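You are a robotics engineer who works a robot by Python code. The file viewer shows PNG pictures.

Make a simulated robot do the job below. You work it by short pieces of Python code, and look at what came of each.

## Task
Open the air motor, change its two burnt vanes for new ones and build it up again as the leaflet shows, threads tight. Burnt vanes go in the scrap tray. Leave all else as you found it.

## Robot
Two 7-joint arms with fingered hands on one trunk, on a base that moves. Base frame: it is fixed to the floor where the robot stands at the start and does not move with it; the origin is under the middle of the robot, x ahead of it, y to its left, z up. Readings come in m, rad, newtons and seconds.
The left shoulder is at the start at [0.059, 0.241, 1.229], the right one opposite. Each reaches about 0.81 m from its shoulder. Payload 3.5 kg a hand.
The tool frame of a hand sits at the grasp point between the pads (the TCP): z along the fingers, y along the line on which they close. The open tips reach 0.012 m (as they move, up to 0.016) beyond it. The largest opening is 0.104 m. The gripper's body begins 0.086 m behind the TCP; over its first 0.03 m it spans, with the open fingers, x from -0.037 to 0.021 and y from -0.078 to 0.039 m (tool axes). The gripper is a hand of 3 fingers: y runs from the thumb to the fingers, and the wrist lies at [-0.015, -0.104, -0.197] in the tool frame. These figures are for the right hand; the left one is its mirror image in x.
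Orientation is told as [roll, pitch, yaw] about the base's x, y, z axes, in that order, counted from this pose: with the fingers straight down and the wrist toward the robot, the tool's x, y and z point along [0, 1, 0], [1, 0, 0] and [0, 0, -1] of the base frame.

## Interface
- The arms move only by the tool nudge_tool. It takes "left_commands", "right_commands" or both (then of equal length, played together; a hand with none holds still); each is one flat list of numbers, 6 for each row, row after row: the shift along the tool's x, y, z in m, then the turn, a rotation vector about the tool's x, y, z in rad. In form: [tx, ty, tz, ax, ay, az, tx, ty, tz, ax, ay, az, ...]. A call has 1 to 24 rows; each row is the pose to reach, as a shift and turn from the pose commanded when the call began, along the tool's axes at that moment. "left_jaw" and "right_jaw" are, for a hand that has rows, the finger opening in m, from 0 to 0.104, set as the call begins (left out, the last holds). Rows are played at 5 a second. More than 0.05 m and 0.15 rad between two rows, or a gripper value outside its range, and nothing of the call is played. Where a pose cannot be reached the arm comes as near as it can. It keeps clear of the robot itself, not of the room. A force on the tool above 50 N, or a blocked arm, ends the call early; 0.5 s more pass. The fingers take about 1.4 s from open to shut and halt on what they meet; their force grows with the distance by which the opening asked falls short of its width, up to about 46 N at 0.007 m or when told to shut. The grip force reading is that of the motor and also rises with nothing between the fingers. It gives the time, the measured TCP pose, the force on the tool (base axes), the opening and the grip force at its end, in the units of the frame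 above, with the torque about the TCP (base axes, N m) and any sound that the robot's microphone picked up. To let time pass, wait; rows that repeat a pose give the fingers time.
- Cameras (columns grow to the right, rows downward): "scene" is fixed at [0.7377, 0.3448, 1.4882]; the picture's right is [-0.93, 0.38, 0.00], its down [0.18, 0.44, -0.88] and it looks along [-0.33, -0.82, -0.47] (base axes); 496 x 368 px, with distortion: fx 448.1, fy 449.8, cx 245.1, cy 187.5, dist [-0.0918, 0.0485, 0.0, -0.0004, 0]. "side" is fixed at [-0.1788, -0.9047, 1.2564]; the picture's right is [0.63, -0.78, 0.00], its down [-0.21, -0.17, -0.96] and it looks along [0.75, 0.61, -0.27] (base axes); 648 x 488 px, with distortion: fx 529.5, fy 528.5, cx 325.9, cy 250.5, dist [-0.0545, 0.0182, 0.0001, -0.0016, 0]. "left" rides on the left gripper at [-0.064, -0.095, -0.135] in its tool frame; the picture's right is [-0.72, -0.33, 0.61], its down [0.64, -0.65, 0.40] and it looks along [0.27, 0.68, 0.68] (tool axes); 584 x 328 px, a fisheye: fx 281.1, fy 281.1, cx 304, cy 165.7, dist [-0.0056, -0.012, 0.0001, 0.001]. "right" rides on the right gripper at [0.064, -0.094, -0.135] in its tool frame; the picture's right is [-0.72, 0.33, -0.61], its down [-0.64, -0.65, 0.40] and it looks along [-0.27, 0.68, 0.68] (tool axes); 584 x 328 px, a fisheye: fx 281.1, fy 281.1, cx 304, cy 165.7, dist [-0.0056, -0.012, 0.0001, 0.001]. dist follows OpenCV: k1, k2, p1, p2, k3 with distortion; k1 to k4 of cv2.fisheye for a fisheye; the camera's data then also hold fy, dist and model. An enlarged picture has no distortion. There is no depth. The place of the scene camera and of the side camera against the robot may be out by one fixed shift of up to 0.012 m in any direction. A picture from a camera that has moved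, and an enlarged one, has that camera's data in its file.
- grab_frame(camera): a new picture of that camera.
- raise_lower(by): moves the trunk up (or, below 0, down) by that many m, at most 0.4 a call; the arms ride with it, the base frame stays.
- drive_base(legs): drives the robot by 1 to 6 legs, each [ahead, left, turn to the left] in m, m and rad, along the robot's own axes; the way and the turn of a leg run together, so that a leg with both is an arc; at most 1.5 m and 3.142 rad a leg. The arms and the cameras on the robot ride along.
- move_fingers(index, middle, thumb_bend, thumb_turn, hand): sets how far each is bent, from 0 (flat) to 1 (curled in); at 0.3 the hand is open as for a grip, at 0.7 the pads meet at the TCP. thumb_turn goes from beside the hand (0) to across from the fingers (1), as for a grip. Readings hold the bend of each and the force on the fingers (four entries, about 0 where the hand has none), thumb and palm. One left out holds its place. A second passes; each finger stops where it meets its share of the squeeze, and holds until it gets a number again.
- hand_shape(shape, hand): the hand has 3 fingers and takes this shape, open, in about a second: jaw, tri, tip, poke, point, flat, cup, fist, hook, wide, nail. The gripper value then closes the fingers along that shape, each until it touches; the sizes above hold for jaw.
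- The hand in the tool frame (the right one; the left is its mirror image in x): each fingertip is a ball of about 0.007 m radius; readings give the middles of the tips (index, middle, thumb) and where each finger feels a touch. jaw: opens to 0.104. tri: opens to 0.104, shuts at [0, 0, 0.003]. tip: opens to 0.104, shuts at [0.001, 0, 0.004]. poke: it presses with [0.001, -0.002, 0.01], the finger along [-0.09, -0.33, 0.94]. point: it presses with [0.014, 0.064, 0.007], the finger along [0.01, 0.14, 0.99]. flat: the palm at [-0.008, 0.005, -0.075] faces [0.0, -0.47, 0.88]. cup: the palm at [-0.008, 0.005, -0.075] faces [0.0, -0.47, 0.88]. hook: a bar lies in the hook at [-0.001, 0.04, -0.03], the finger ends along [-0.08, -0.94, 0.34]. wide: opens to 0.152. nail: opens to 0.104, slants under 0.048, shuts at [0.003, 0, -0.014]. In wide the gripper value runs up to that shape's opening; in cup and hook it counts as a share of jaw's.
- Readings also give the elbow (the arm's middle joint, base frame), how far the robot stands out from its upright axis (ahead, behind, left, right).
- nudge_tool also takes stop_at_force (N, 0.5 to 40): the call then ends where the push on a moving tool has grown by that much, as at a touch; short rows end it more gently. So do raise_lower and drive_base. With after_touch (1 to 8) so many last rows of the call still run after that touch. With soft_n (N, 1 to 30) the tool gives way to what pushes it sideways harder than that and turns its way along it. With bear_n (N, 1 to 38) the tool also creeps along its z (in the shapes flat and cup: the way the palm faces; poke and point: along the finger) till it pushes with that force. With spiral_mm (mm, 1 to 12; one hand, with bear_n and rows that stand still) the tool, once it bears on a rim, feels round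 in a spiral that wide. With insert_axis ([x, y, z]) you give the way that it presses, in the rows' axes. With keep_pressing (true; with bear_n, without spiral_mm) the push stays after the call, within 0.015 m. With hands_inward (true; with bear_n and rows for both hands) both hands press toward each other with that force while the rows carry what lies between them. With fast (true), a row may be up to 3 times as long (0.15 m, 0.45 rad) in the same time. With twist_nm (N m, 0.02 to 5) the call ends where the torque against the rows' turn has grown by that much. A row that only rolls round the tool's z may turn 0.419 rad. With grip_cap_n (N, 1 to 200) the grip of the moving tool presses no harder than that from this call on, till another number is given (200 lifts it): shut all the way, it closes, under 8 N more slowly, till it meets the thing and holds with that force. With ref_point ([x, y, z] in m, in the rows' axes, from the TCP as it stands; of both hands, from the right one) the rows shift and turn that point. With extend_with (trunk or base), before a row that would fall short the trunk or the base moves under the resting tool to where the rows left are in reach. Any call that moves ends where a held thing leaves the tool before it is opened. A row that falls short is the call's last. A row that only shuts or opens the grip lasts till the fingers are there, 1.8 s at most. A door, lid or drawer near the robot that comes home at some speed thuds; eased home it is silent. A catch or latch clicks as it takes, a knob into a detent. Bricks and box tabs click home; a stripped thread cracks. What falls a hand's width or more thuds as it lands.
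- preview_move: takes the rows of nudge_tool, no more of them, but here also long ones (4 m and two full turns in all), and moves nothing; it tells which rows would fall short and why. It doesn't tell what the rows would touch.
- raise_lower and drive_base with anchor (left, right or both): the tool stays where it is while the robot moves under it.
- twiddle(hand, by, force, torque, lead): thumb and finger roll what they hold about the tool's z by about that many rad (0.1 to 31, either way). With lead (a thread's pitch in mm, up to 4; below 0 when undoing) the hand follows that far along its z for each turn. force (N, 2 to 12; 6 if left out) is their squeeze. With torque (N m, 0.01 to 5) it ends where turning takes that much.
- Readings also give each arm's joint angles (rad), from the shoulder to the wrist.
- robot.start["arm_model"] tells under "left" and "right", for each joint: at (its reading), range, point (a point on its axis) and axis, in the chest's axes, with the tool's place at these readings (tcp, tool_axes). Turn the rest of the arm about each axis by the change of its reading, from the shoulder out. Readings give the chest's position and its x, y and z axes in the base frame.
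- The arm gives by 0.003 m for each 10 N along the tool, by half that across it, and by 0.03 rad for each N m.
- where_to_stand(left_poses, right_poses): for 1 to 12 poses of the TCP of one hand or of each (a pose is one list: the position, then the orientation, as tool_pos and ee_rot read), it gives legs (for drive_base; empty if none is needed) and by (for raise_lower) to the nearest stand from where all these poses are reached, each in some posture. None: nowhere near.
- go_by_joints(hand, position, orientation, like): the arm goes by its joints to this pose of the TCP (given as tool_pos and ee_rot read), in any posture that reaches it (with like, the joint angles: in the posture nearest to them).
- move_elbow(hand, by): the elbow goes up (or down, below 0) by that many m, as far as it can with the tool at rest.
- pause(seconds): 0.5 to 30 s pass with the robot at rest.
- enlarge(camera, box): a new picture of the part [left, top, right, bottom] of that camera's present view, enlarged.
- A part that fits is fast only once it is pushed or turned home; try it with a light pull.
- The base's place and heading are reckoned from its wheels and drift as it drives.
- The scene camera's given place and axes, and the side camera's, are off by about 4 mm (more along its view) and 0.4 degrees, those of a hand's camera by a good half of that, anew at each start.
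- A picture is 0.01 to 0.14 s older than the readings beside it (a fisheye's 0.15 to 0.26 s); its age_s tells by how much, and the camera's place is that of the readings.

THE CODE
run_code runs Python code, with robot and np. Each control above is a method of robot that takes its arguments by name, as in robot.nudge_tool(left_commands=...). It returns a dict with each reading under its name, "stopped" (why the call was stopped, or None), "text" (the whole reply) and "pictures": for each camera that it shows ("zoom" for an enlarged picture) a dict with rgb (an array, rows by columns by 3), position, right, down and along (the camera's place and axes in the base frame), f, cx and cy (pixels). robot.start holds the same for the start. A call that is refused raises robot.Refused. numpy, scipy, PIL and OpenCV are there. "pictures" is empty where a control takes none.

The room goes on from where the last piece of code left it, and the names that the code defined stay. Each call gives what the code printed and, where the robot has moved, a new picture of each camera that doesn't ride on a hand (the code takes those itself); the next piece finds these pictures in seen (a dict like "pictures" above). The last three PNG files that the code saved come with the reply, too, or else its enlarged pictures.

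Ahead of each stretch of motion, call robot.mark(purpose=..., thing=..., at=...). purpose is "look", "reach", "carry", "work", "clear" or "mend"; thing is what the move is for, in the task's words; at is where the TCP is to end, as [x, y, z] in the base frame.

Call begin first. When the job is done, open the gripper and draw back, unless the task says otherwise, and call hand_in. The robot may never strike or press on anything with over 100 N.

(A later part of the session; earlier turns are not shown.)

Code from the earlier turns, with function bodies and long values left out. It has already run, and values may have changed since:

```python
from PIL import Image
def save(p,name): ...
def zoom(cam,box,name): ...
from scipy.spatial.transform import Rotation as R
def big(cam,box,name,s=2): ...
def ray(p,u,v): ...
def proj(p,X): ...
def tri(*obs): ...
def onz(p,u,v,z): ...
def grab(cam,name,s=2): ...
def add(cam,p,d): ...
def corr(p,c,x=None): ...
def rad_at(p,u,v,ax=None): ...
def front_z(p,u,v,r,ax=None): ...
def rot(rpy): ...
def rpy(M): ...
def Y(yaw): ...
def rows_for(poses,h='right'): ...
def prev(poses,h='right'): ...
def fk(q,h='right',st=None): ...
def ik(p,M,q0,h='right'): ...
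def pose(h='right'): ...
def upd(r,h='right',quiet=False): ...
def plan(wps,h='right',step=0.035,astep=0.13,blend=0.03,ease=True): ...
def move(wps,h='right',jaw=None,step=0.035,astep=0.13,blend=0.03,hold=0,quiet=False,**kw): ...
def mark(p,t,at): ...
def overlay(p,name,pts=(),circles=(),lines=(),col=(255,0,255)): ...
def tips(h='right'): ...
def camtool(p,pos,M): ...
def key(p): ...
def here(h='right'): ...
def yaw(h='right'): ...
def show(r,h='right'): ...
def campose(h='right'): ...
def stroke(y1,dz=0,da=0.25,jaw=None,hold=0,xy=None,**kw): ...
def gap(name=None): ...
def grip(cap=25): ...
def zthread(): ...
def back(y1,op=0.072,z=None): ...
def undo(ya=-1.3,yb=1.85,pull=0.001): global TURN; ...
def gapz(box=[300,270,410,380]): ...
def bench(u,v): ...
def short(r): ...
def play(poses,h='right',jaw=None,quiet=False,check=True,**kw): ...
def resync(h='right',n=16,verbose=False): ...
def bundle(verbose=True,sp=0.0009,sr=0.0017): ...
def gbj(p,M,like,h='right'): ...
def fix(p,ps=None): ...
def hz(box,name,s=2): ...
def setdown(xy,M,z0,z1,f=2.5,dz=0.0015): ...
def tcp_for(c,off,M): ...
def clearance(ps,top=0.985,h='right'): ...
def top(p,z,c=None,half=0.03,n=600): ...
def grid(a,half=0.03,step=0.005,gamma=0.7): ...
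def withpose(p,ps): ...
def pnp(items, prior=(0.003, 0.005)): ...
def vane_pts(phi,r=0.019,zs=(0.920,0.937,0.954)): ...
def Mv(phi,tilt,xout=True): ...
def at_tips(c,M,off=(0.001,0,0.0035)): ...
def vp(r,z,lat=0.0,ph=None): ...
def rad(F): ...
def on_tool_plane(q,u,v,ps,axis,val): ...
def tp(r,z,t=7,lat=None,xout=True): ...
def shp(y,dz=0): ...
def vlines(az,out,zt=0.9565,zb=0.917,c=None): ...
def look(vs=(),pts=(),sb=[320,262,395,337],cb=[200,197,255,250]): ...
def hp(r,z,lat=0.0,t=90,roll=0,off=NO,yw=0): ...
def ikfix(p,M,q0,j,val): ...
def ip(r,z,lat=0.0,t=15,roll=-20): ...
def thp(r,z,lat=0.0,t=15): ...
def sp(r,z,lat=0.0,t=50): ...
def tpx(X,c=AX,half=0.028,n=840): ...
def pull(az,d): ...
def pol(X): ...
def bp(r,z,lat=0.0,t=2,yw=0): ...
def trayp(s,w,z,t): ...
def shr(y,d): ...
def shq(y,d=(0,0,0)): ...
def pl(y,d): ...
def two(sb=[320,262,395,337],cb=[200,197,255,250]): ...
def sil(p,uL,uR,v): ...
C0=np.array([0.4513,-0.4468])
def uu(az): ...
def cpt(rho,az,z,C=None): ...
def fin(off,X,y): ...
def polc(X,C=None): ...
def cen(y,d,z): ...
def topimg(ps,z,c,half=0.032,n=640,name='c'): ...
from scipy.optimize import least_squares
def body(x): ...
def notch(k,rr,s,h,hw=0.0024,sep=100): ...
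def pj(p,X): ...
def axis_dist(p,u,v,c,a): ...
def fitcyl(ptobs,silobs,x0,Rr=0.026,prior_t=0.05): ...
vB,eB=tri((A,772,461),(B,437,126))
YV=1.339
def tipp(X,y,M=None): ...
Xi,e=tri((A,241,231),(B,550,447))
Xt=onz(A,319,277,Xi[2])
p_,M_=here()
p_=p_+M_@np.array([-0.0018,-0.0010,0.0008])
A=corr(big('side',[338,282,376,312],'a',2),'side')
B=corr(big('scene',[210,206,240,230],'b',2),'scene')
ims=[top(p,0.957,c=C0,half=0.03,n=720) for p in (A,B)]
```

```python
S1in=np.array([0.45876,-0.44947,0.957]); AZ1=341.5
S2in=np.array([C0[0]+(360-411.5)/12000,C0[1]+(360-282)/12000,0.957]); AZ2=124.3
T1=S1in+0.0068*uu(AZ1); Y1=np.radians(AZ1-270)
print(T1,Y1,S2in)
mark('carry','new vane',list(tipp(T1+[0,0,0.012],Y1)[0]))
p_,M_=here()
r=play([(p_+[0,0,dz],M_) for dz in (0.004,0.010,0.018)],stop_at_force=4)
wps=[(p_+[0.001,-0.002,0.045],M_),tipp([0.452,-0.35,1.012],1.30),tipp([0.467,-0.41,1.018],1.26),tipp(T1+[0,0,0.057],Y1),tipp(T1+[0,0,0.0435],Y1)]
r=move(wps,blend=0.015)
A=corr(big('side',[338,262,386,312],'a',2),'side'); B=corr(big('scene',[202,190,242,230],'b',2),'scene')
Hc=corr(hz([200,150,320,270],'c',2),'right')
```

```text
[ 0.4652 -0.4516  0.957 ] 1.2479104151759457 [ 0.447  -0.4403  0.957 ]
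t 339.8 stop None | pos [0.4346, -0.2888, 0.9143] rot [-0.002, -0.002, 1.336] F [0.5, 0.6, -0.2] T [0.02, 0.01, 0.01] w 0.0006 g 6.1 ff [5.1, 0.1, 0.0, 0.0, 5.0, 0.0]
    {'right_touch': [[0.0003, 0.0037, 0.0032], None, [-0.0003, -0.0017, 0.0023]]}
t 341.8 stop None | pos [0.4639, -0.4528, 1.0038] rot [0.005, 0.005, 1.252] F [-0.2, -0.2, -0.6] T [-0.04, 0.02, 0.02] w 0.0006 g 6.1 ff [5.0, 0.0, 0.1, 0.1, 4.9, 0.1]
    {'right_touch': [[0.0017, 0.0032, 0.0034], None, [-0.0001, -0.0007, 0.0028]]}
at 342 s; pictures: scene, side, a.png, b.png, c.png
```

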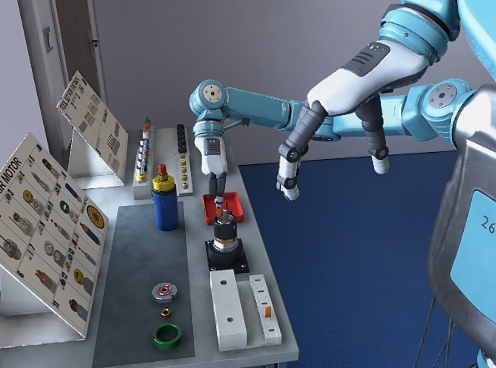

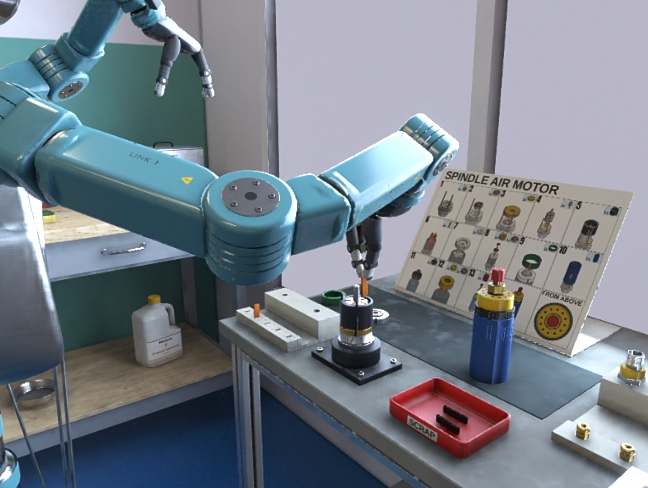

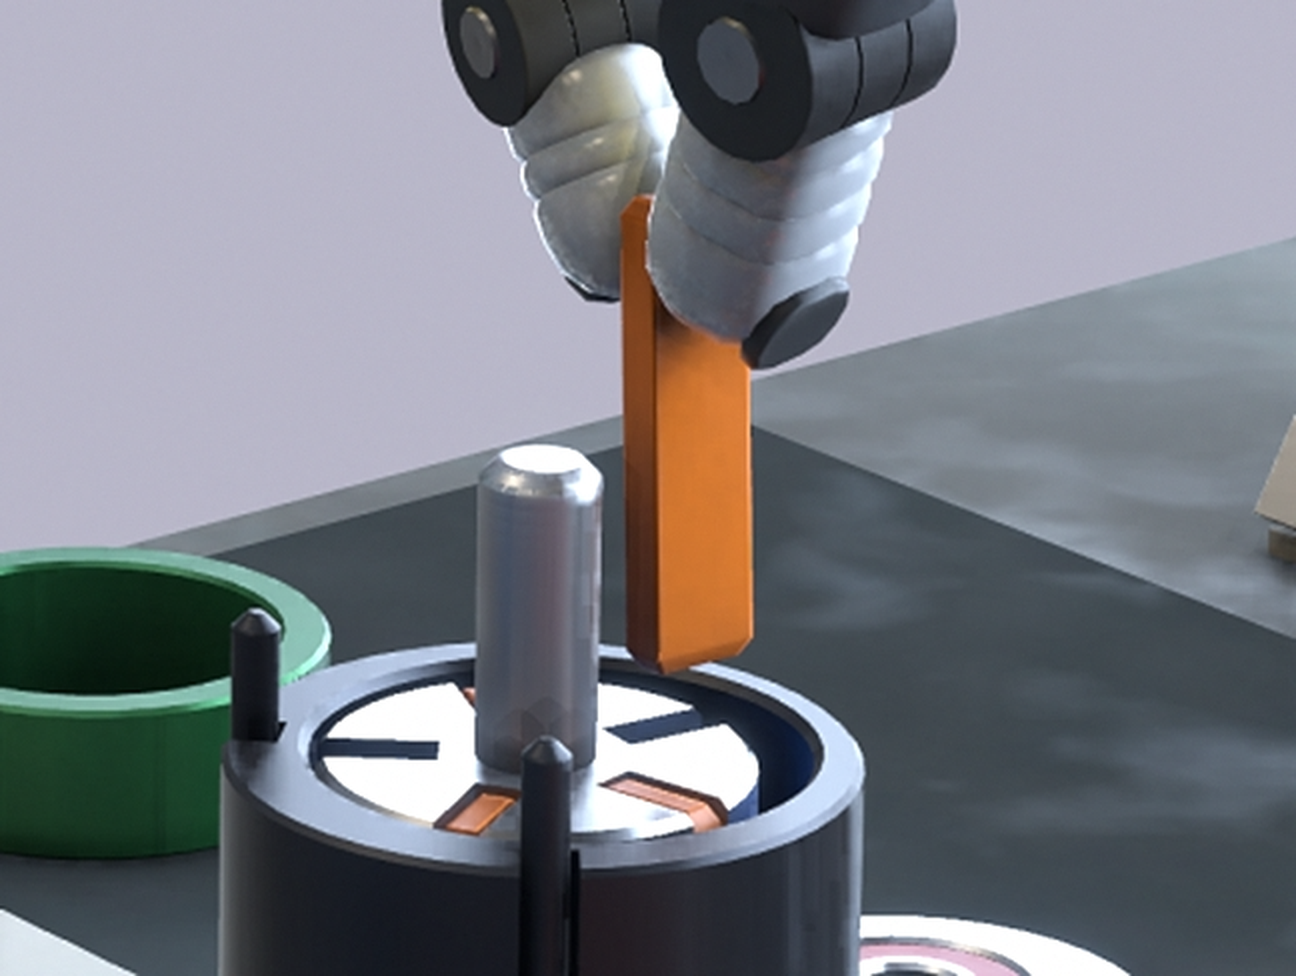

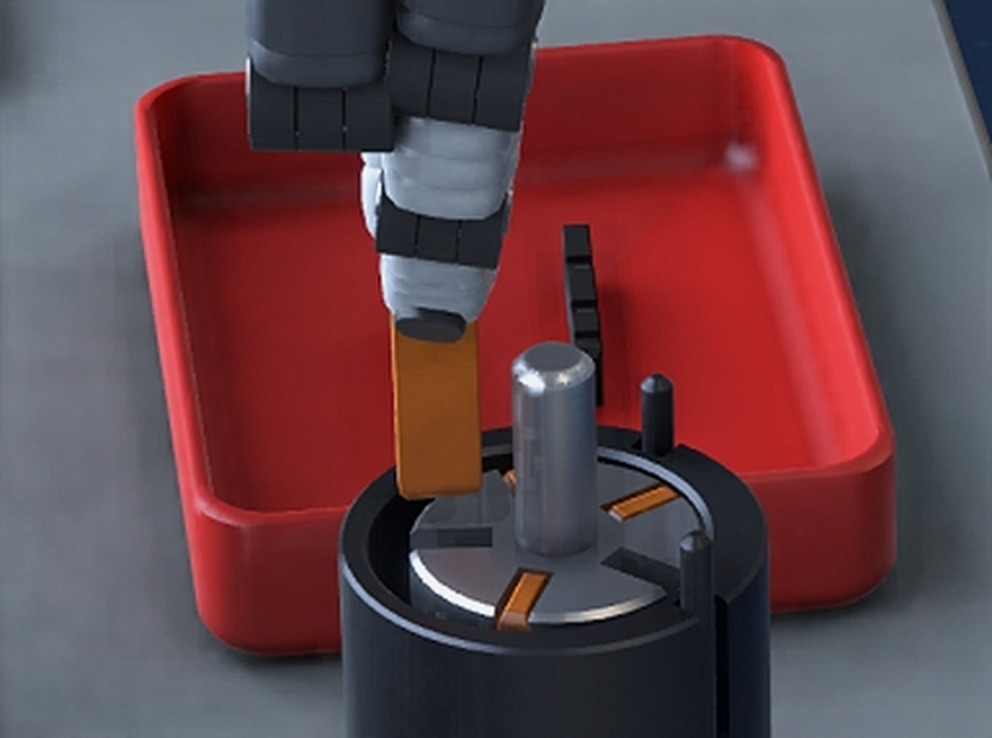

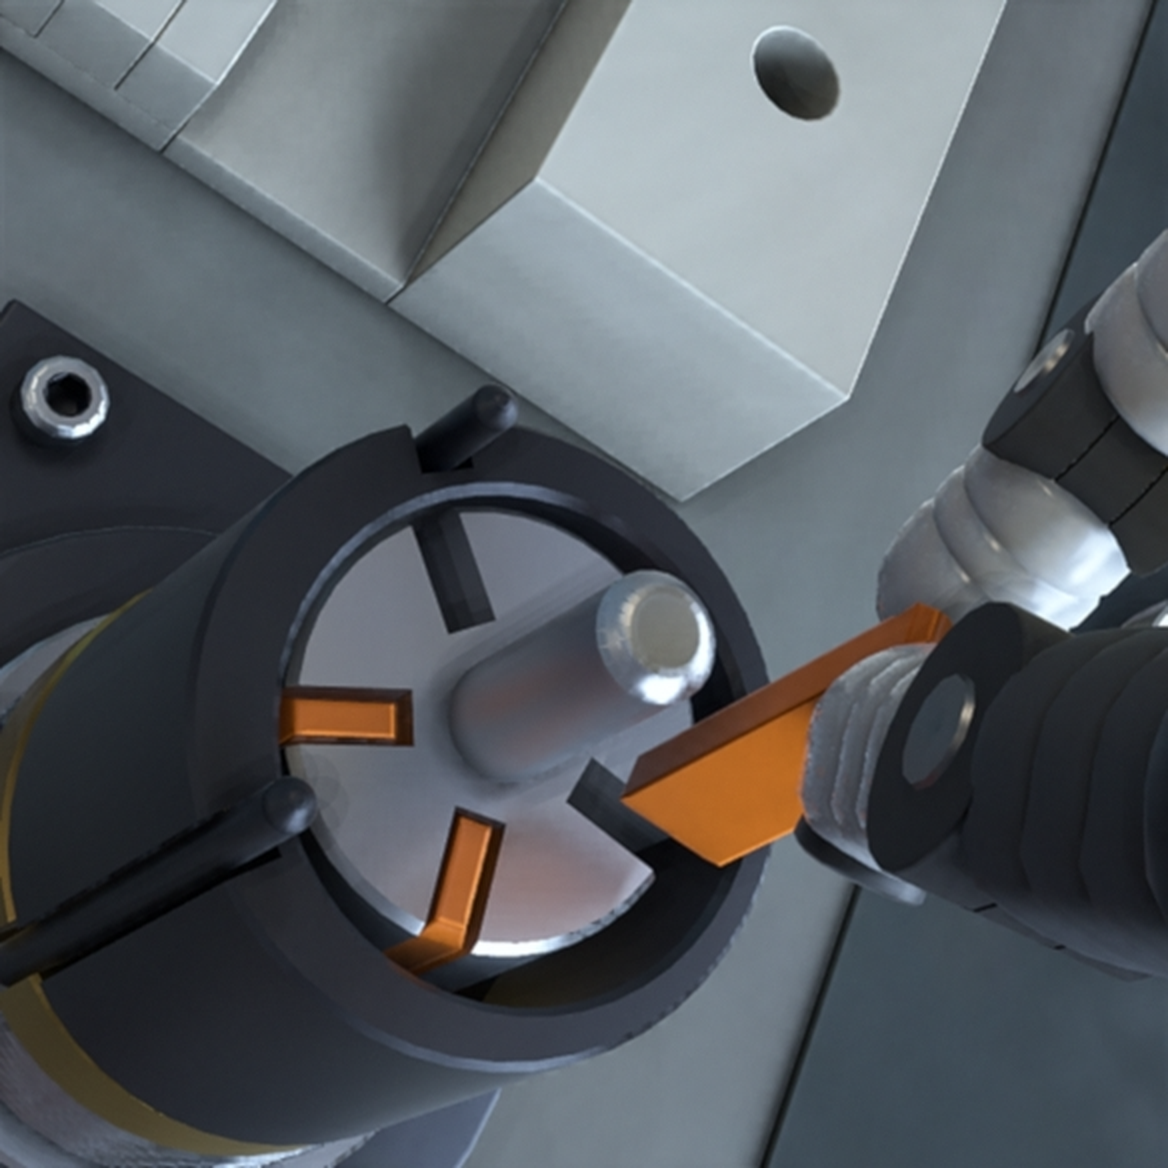

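```python
def camadj(p,x):
    q=dict(p); Rm=R.from_rotvec(x[3:6]).as_matrix()
    q['position']=np.array(p['position'])+x[:3]
    for k in ('right','down','along'): q[k]=Rm@np.array(p[k])
    return q
def linedist(p,uv,X0,X1):
    a=pj(p,X0); b=pj(p,X1); d=(b-a)/np.linalg.norm(b-a); w_=np.array(uv)-a
    return d[0]*w_[1]-d[1]*w_[0]
def fitvane(cams,sc,slot,vpts,vlines_,other,k,v0,ang0=340.5,verbose=True):
    # params: rotor cx,cy,z,ang,rin,hw | vane x,y,z,rx,ry,yaw,W,t | hand cam 6
    x0=np.array([C0[0],C0[1],0.957,np.radians(ang0),0.0078,0.0021, v0[0],v0[1],v0[2],0,0,np.radians(ang0+72*k),0.0103,0.0035,0,0,0,0,0,0])
    def VM(x): return R.from_rotvec([x[9],x[10],0]).as_matrix()@R.from_rotvec([0,0,x[11]]).as_matrix()
    def VP(x,a,b,h): return x[6:9]+VM(x)@np.array([a*x[12]/2,b*x[13]/2,h])
    def f(x):
        cs=dict(cams)
        if 'H' in cs: cs['H']=camadj(cams['H'],x[14:20])
        res=[]
        for c,uv,kk,s,rr in slot:
            a=x[3]+np.radians(72*kk); er=np.array([np.cos(a),np.sin(a),0]); et=np.array([-np.sin(a),np.cos(a),0])
            X=np.array([x[0],x[1],x[2]])+er*(x[4] if rr is None else rr)+et*s*x[5]
            res+=list((pj(cs[c],X)-uv)/sc[c])
        for c,uv,a,b,h in vpts: res+=list((pj(cs[c],VP(x,a,b,h))-uv)/sc[c])
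        for c,uv,a,b in vlines_: res.append(linedist(cs[c],uv,VP(x,a,b,0),VP(x,a,b,0.035))/sc[c])
        for c,uv,X in other: res+=list((pj(cs[c],X)-uv)/sc[c]*0.5)
        res+=list(x[14:17]/0.003*0.15)+list(x[17:20]/0.005*0.15)+[(x[12]-0.0103)*100,(x[13]-0.0035)*100,x[9]*2,x[10]*2]
        return res
    s=least_squares(f,x0,x_scale=[.001]*3+[.01,.001,.001]+[.001]*3+[.01]*3+[.001]*5+[.01]*3); x=s.x
    a=x[3]+np.radians(72*k); er=np.array([np.cos(a),np.sin(a),0]); et=np.array([-np.sin(a),np.cos(a),0])
    d=x[6:9]-x[:3]; Mv_=VM(x)
    print('rotor',x[:3].round(4),'slot az',round(np.degrees(a)%360,1),'rin',round(x[4]*1000,2),'slot w',round(x[5]*2000,2),'| W',round(x[12]*1000,2),'t',round(x[13]*1000,2),'rms',round(float(np.sqrt(np.mean(s.fun**2))),3))
    print('vane foot: rho %.2f lat %.2f dz %.2f | inner gap %.2f | yaw err %.1f deg | top leans out %.1f, leans lat %.1f deg'%(d@er*1000,d@et*1000,d[2]*1000,(d@er-x[12]/2-x[4])*1000,np.degrees((x[11]-a+np.pi)%(2*np.pi)-np.pi),np.degrees(Mv_[:,2]@er),np.degrees(Mv_[:,2]@et)))
    if verbose: print(s.fun.round(2), x[14:20].round(4))
    return x,er,et
cams={'A':A,'B':B,'H':Hc}; sc={'A':12.3,'B':8.3,'H':13.}
slot=[('A',(607,729),0,1,None),('A',(632,743),0,-1,None),('A',(438,742),2,-1,None),('A',(438,759),2,1,None),
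('B',(492,527),0,-1,None),('B',(492,546),0,1,None),('B',(600,563),2,-1,None),('B',(619,547),2,1,None),('B',(521,567),1,-1,None),('B',(554,571),1,1,None),
('H',(592,759),0,1,None),('H',(567,801),0,-1,None),('H',(495,619),2,-1,None),('H',(449,633),2,1,None),('H',(412,689),3,-1,None),('H',(412,745),3,1,None),('H',(457,807),4,-1,None),('H',(505,824),4,1,None)]
vpts=[('A',(627,648),-1,1,0),('A',(658,658),-1,-1,0),('A',(753,637),1,-1,0),('H',(624,797),-1,-1,0),('H',(722,866),1,-1,0),('H',(638,761),-1,1,0)]
vl=[('A',(621,230),-1,1),('A',(655,330),-1,-1),('A',(750,380),1,-1),('B',(391,325),1,-1),('B',(397,470),1,-1),('B',(478,330),-1,1),('B',(481,480),-1,1),('H',(905,610),-1,1),('H',(810,700),-1,-1)]
other=[('H',(663,627),np.array([0.4513,-0.4468,0.9824])),('H',(497,405),np.array([0.4414,-0.4257,0.9674])),('H',(288,808),np.array([0.4326,-0.4612,0.9674]))]
x,er,et=fitvane(cams,sc,slot,vpts,vl,other,0,[0.465,-0.452,0.964])
```

```text
rotor [ 0.4512 -0.4468  0.9571] slot az 339.4 rin 7.91 slot w 4.17 | W 9.96 t 3.81 rms 0.122
vane foot: rho 14.17 lat -0.83 dz 7.32 | inner gap 1.28 | yaw err 5.2 deg | top leans out -0.3, leans lat 2.6 deg
[-0.27 -0.08  0.02  0.08  0.2  -0.12 -0.03  0.   -0.    0.01 -0.06 -0.05 -0.02 -0.02  0.15  0.05 -0.14 -0.06 -0.14  0.1  -0.   -0.05  0.03 -0.05
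 -0.09  0.01  0.01 -0.02 -0.11  0.15  0.03 -0.05 -0.03  0.   -0.06 -0.01 -0.   -0.02 -0.11  0.1  -0.12 -0.22 -0.23  0.28 -0.03  0.02  0.07 -0.13
 -0.1   0.15  0.05 -0.05  0.14  0.12  0.05 -0.1   0.09  0.14  0.12  0.31 -0.24  0.29 -0.23 -0.05 -0.08 -0.08  0.06  0.28 -0.2  -0.03  0.03 -0.09
  0.02] [-0.0009 -0.0015 -0.0017  0.002   0.0093 -0.0068]
at 342 s; pictures: none, as the robot has not moved
```

```python
def about(ps,X,rv,d):
    p_,M_=ps; Rm=R.from_rotvec(rv).as_matrix()
    return (np.asarray(X)+Rm@(p_-np.asarray(X))+np.asarray(d),Rm@M_)
foot=x[6:9].copy()
g=about(here(),foot,np.radians(2.6)*er+np.array([0,0,np.radians(-5.0)]),0.00083*et+0.0002*er+[0,0,-0.004])
r=play([g],stop_at_force=2)
A=corr(big('side',[338,262,386,312],'a',2),'side'); B=corr(big('scene',[202,190,242,230],'b',2),'scene')
Hc=corr(hz([200,150,320,270],'c',2),'right')
```

```text
t 342.5 stop None | pos [0.4649, -0.4535, 0.9976] rot [0.003, -0.042, 1.157] F [-0.6, 0.2, -0.2] T [-0.02, 0.02, 0.01] w 0.0006 g 5.8 ff [5.0, 0.1, 0.0, 0.0, 5.0, 0.1]
    {'right_touch': [[0.0007, 0.0033, 0.0036], None, [-0.0003, -0.0003, 0.0032]]}
at 342 s; pictures: scene, side, a.png, b.png, c.png
```

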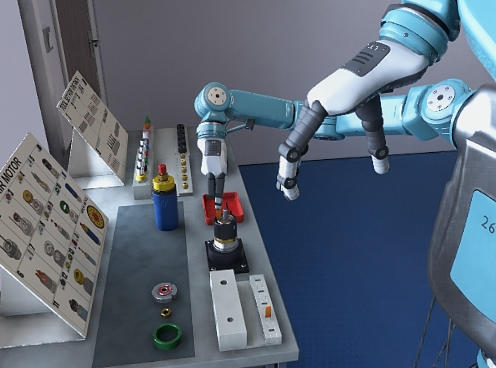

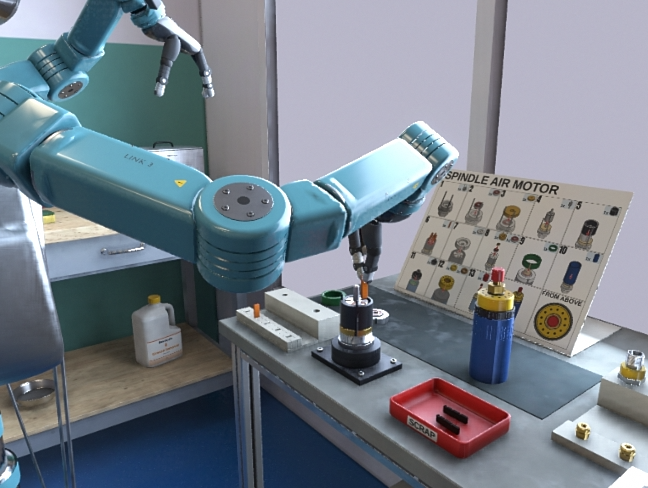

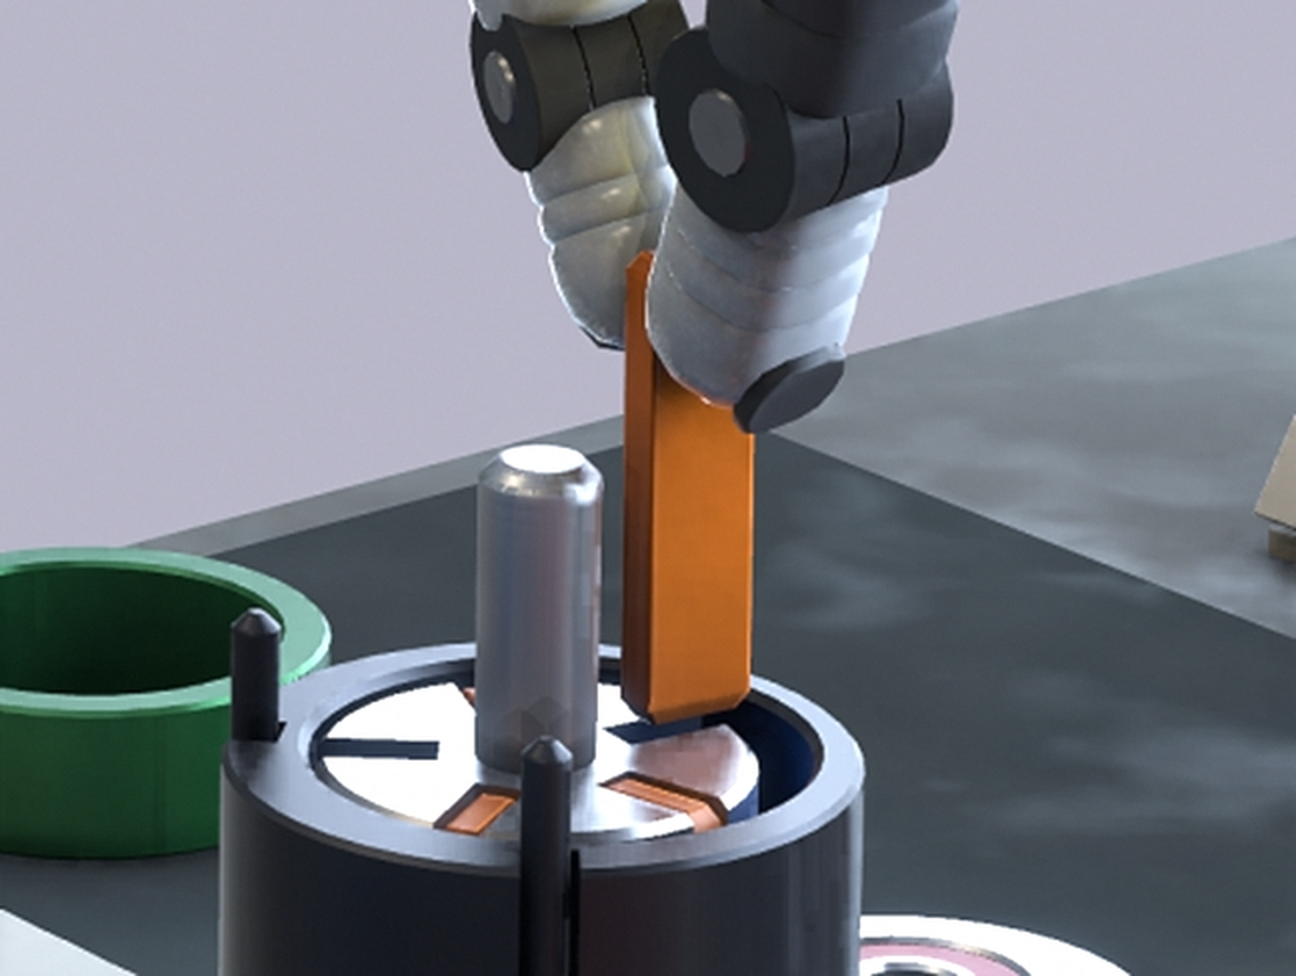

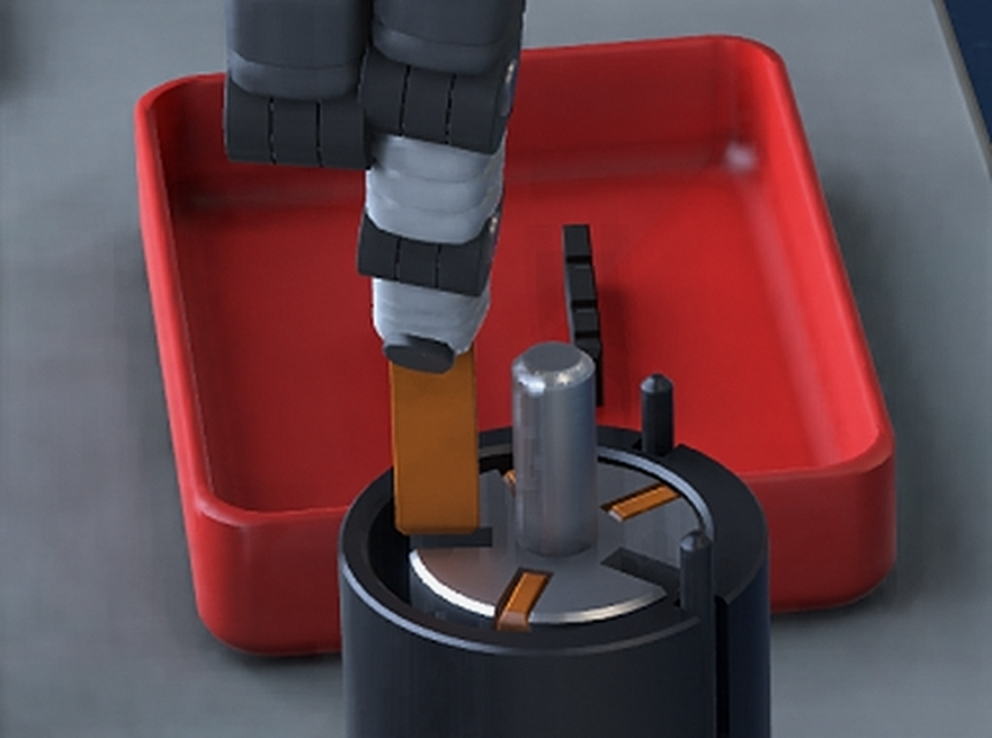

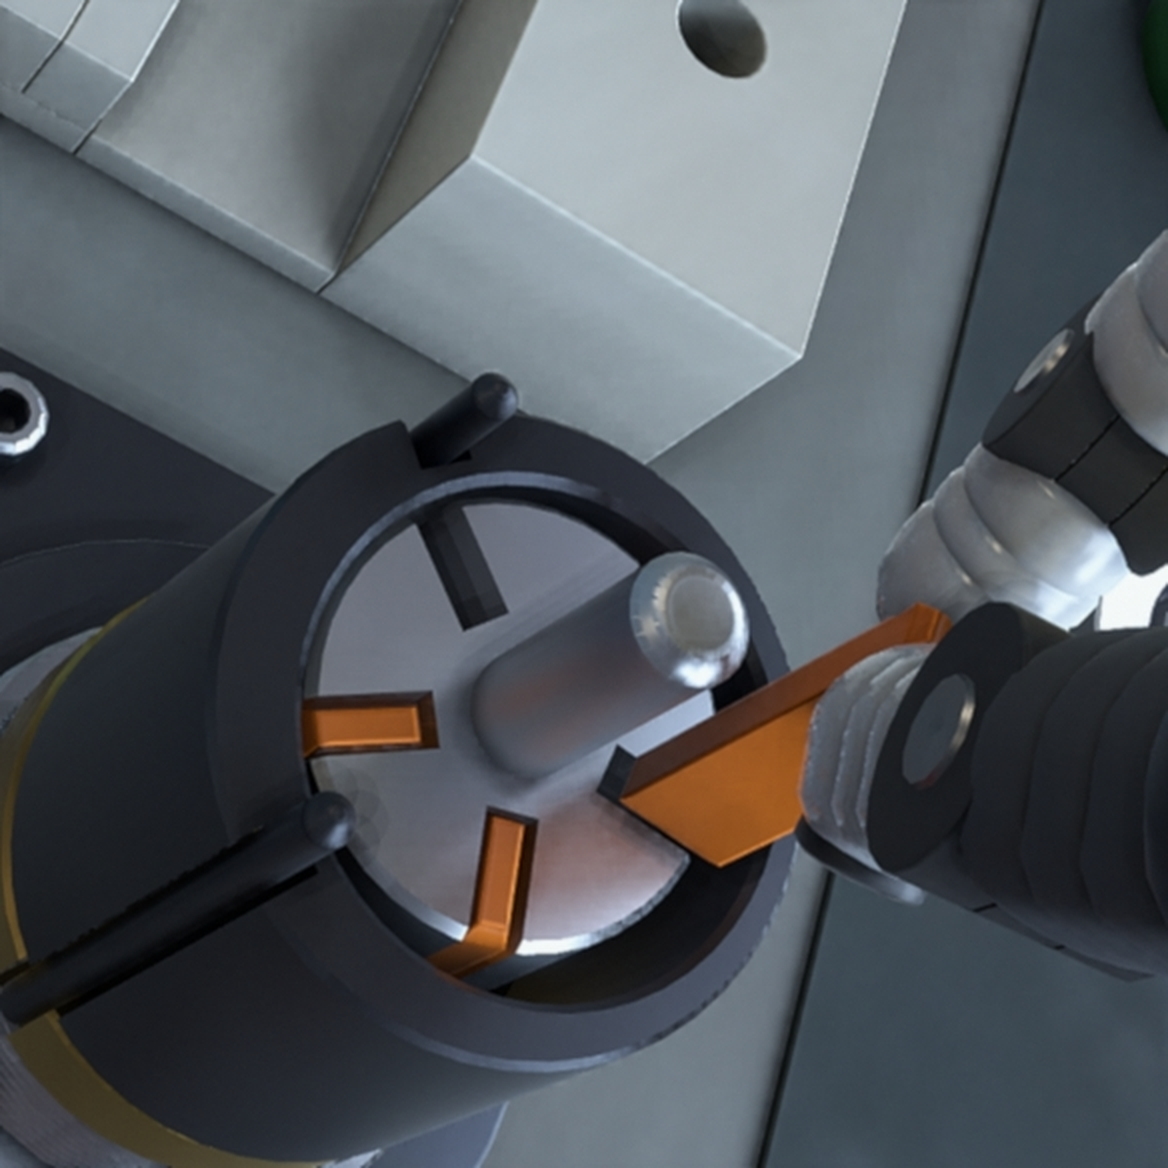

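```python
cams={'A':A,'B':B,'H':Hc}
slotF=[s for s in slot if s[0]!='H']
slot=slotF+[('H',(617,745),0,1,None),('H',(598,790),0,-1,None),('H',(509,612),2,-1,None),('H',(464,630),2,1,None),('H',(432,690),3,-1,None),('H',(439,748),3,1,None),('H',(488,808),4,-1,None),('H',(538,820),4,1,None)]
vpts=[('A',(621,697),-1,1,0),('A',(650,711),-1,-1,0),('A',(750,693),1,-1,0),('H',(624,797),-1,-1,0),('H',(722,866),1,-1,0),('H',(638,761),-1,1,0)]
vl=[('A',(627,280),-1,1),('A',(652,370),-1,-1),('A',(754,440),1,-1),('B',(389,370),1,-1),('B',(394,515),1,-1),('B',(475,350),-1,1),('B',(479,515),-1,1),('H',(905,610),-1,1),('H',(810,700),-1,-1)]
other=[('H',(699,609),np.array([0.4513,-0.4468,0.9824])),('H',(497,396),np.array([0.4414,-0.4257,0.9674])),('H',(331,820),np.array([0.4326,-0.4612,0.9674]))]
x,er,et=fitvane(cams,sc,slot,vpts,vl,other,0,[0.465,-0.452,0.960],verbose=False)
```

```text
rotor [ 0.4513 -0.4467  0.9571] slot az 339.7 rin 7.91 slot w 4.21 | W 10.2 t 3.72 rms 0.134
vane foot: rho 14.27 lat -0.81 dz 2.42 | inner gap 1.27 | yaw err 0.9 deg | top leans out 0.4, leans lat 1.8 deg
at 342 s; pictures: none, as the robot has not moved
```

```python
foot=x[6:9].copy()
g=about(here(),foot,np.radians(1.0)*er+np.array([0,0,np.radians(-0.6)]),0.0008*et)
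ps=[(g[0]+[0,0,-dz],g[1]) for dz in (0.0,0.0015,0.003,0.005,0.007)]
r=play(ps,stop_at_force=2)
A=corr(big('side',[338,262,386,312],'a',2),'side'); B=corr(big('scene',[202,190,242,230],'b',2),'scene')
Hc=corr(hz([200,150,320,270],'c',2),'right')
```

```text
t 344.0 stop None | pos [0.4648, -0.4522, 0.9936] rot [0.002, -0.059, 1.151] F [0.0, 0.5, -0.4] T [0.01, 0.01, 0.02] w 0.0006 g 5.8 ff [5.0, 0.1, 0.0, 0.0, 5.0, 0.0]
    {'right_touch': [[0.0012, 0.0029, 0.0037], None, [-0.0003, -0.0003, 0.0028]]}
at 344 s; pictures: scene, side, a.png, b.png, c.png
```

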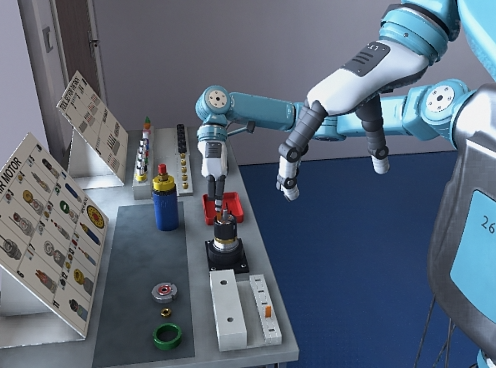

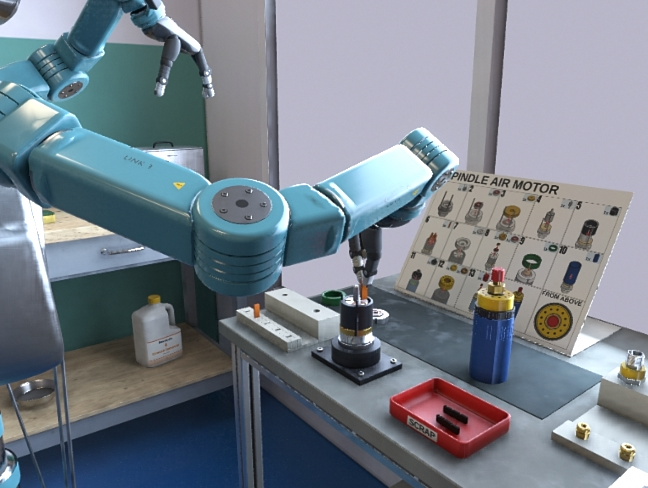

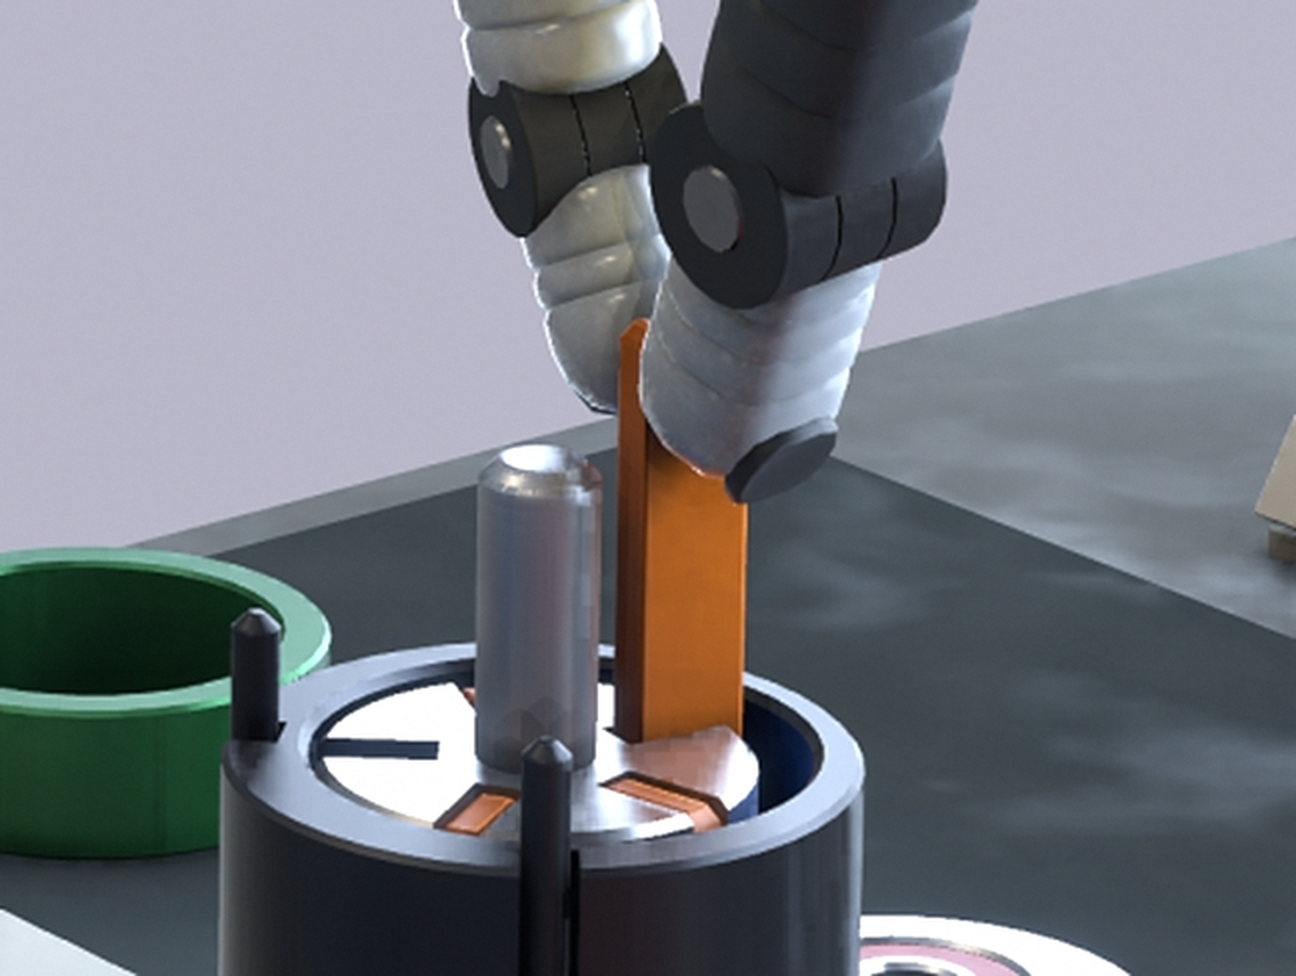

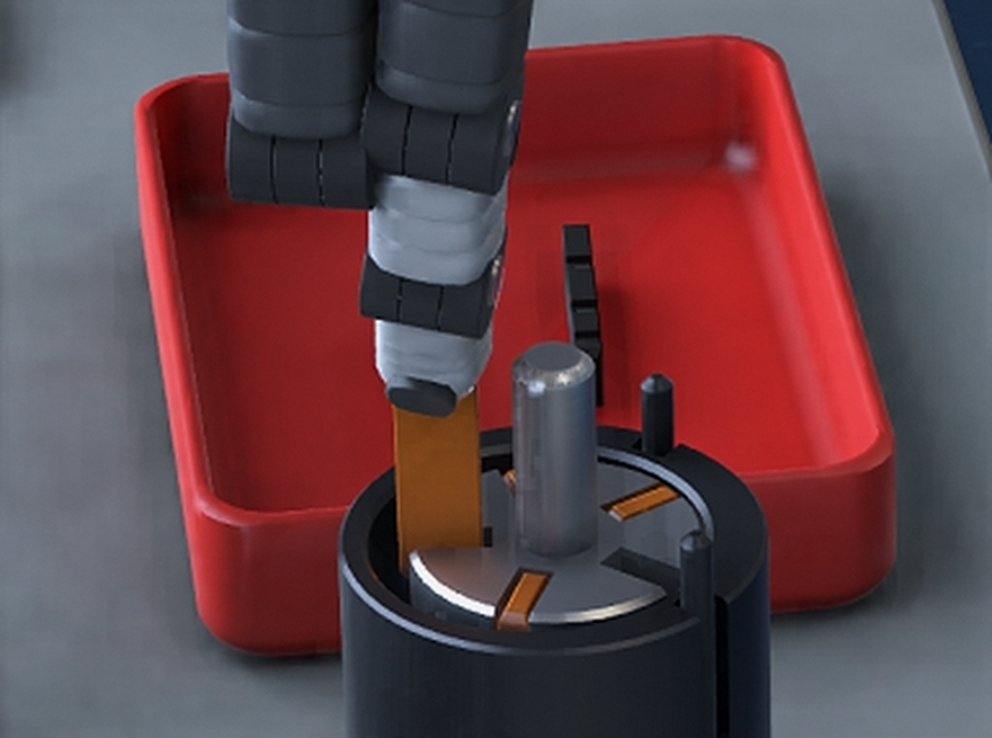

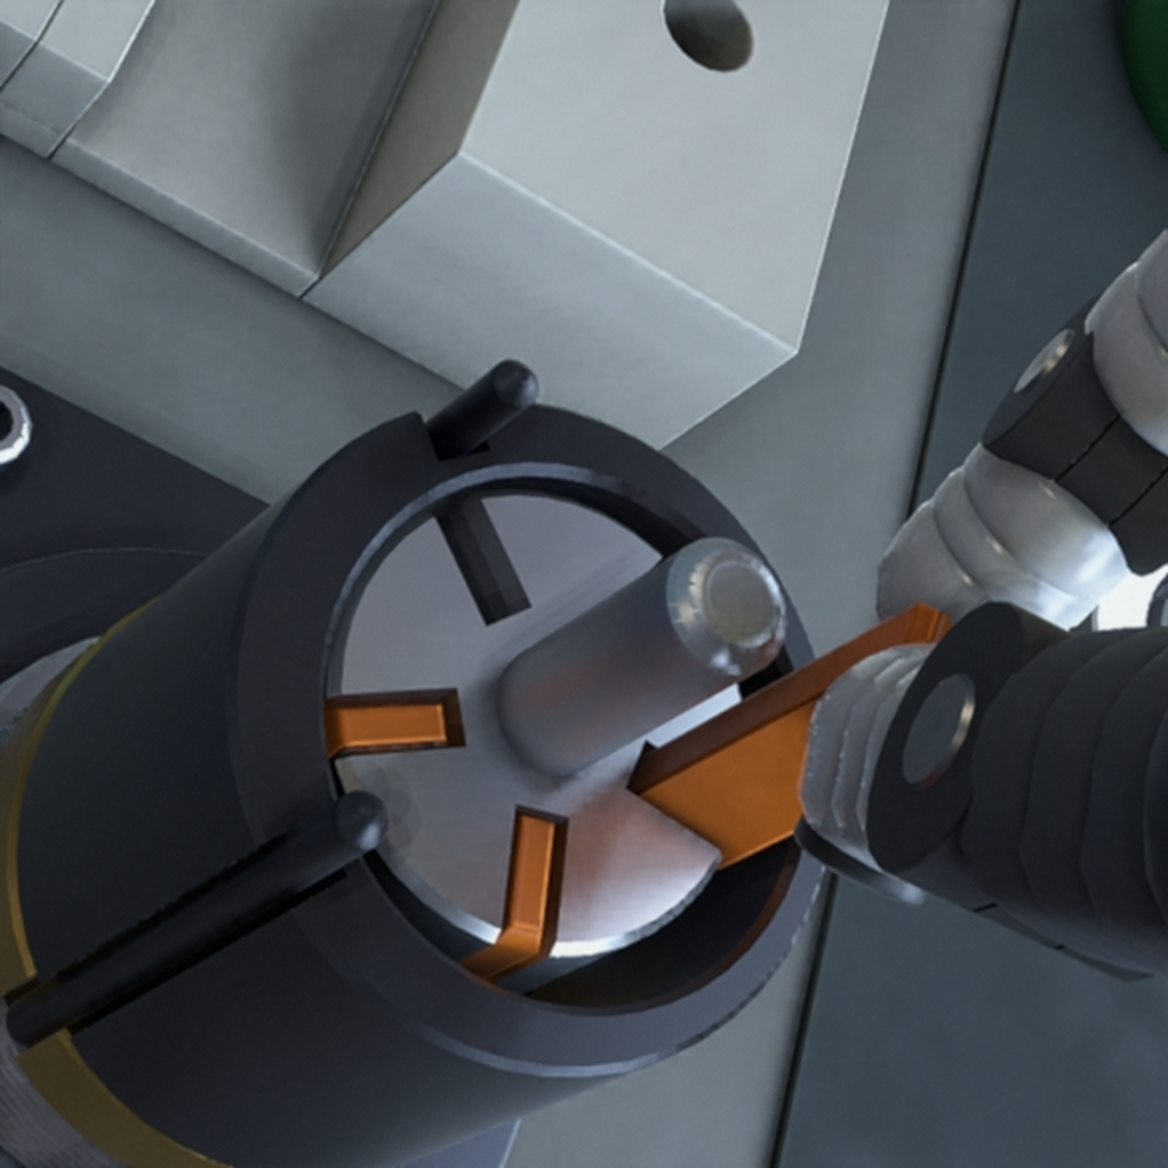

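```python
p_,M_=here()
r=play([(p_+[0,0,-dz],M_) for dz in (0.004,0.008,0.012,0.016,0.019)],stop_at_force=2.5)
A=corr(big('side',[338,270,386,320],'a',2),'side'); B=corr(big('scene',[202,195,242,235],'b',1),'scene')
```

```text
t 345.9 stop None | pos [0.4645, -0.4525, 0.9745] rot [0.002, -0.058, 1.149] F [-0.1, -0.7, 0.6] T [0.01, 0.01, 0.04] w 0.0003 g 6.4 ff [4.6, 0.0, 0.0, 0.0, 5.7, 0.0]
    {'right_touch': [[0.0012, 0.0032, 0.0032], None, [0.0009, -0.0012, 0.004]]}
at 346 s; pictures: scene, side, a.png, b.png
```

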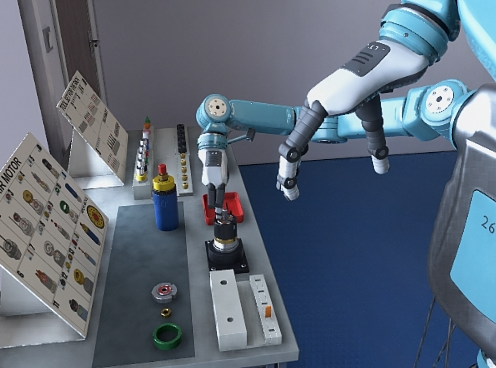

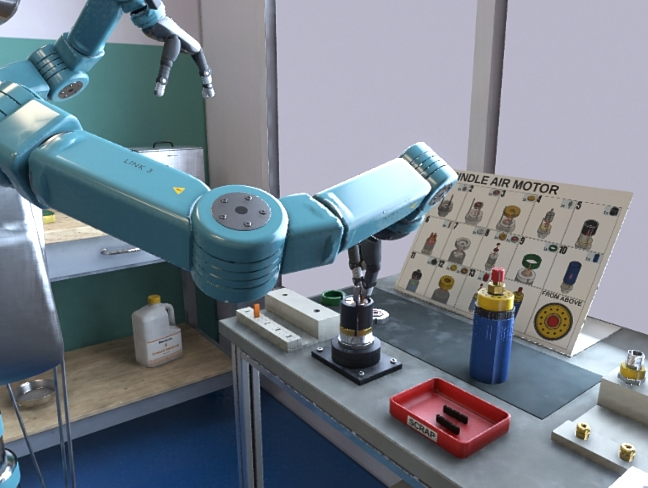

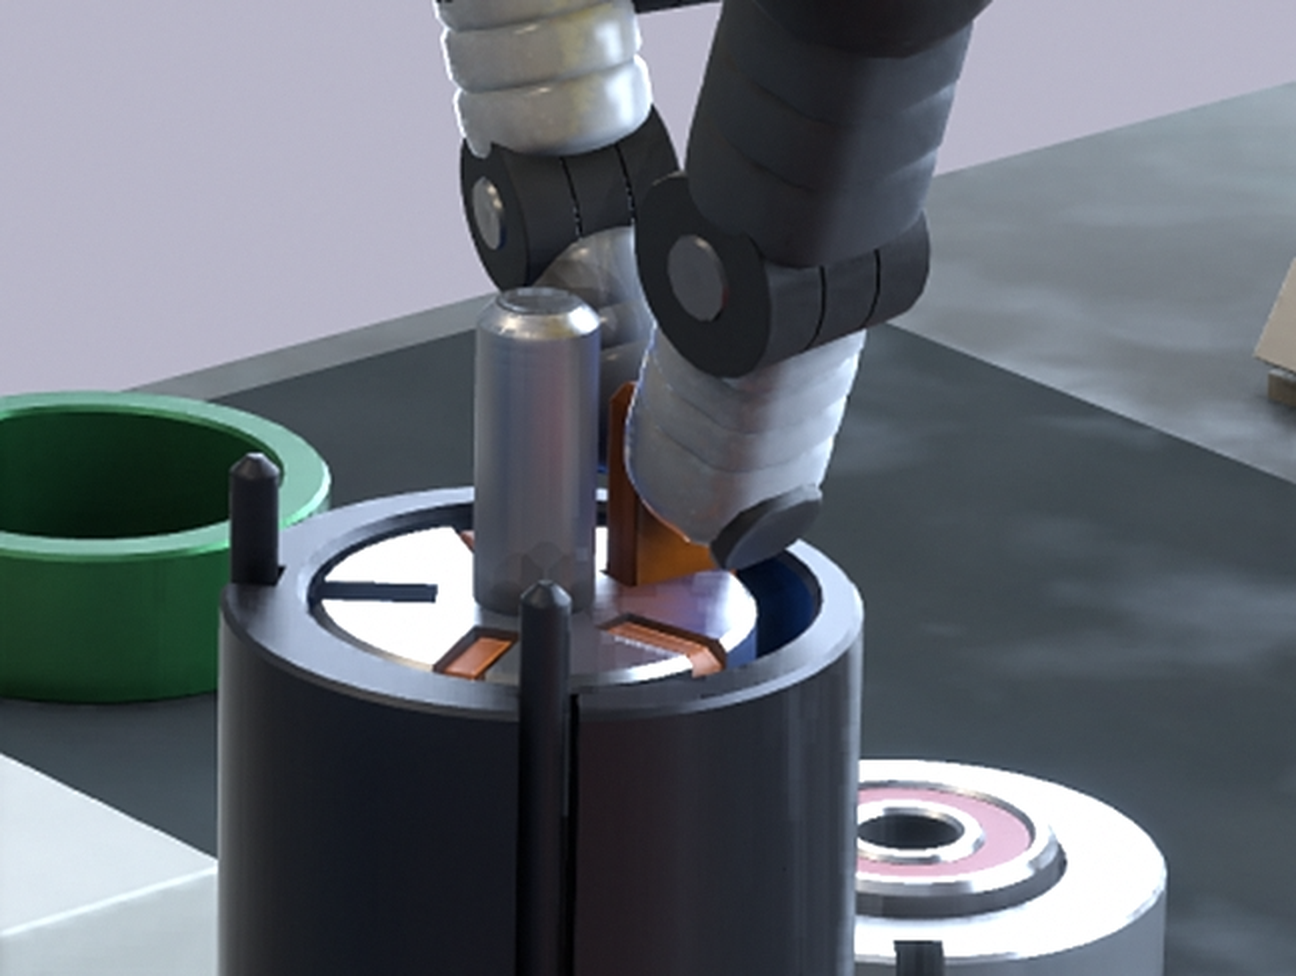

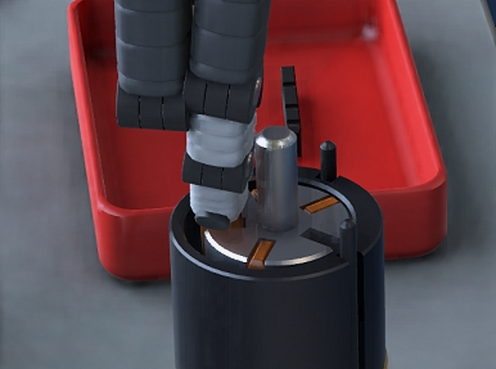

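```python
mark('clear','new vane',[0.466,-0.45,1.005])
r=play([here()],jaw=0.014)
A=corr(big('side',[338,270,386,320],'a',2),'side')
Hc=corr(hz([240,150,350,260],'c',1),'right')
```

```text
t 347.4 stop None | pos [0.4646, -0.4521, 0.9744] rot [0.003, -0.058, 1.149] F [-0.19, -0.45, 0.54] T [-0.01, 0.0, 0.03] w 0.0119 g 0.0 ff [0.0, 0.0, 0.0, 0.0, 0.0, 0.1]
at 347 s; pictures: scene, side, a.png, c.png
```

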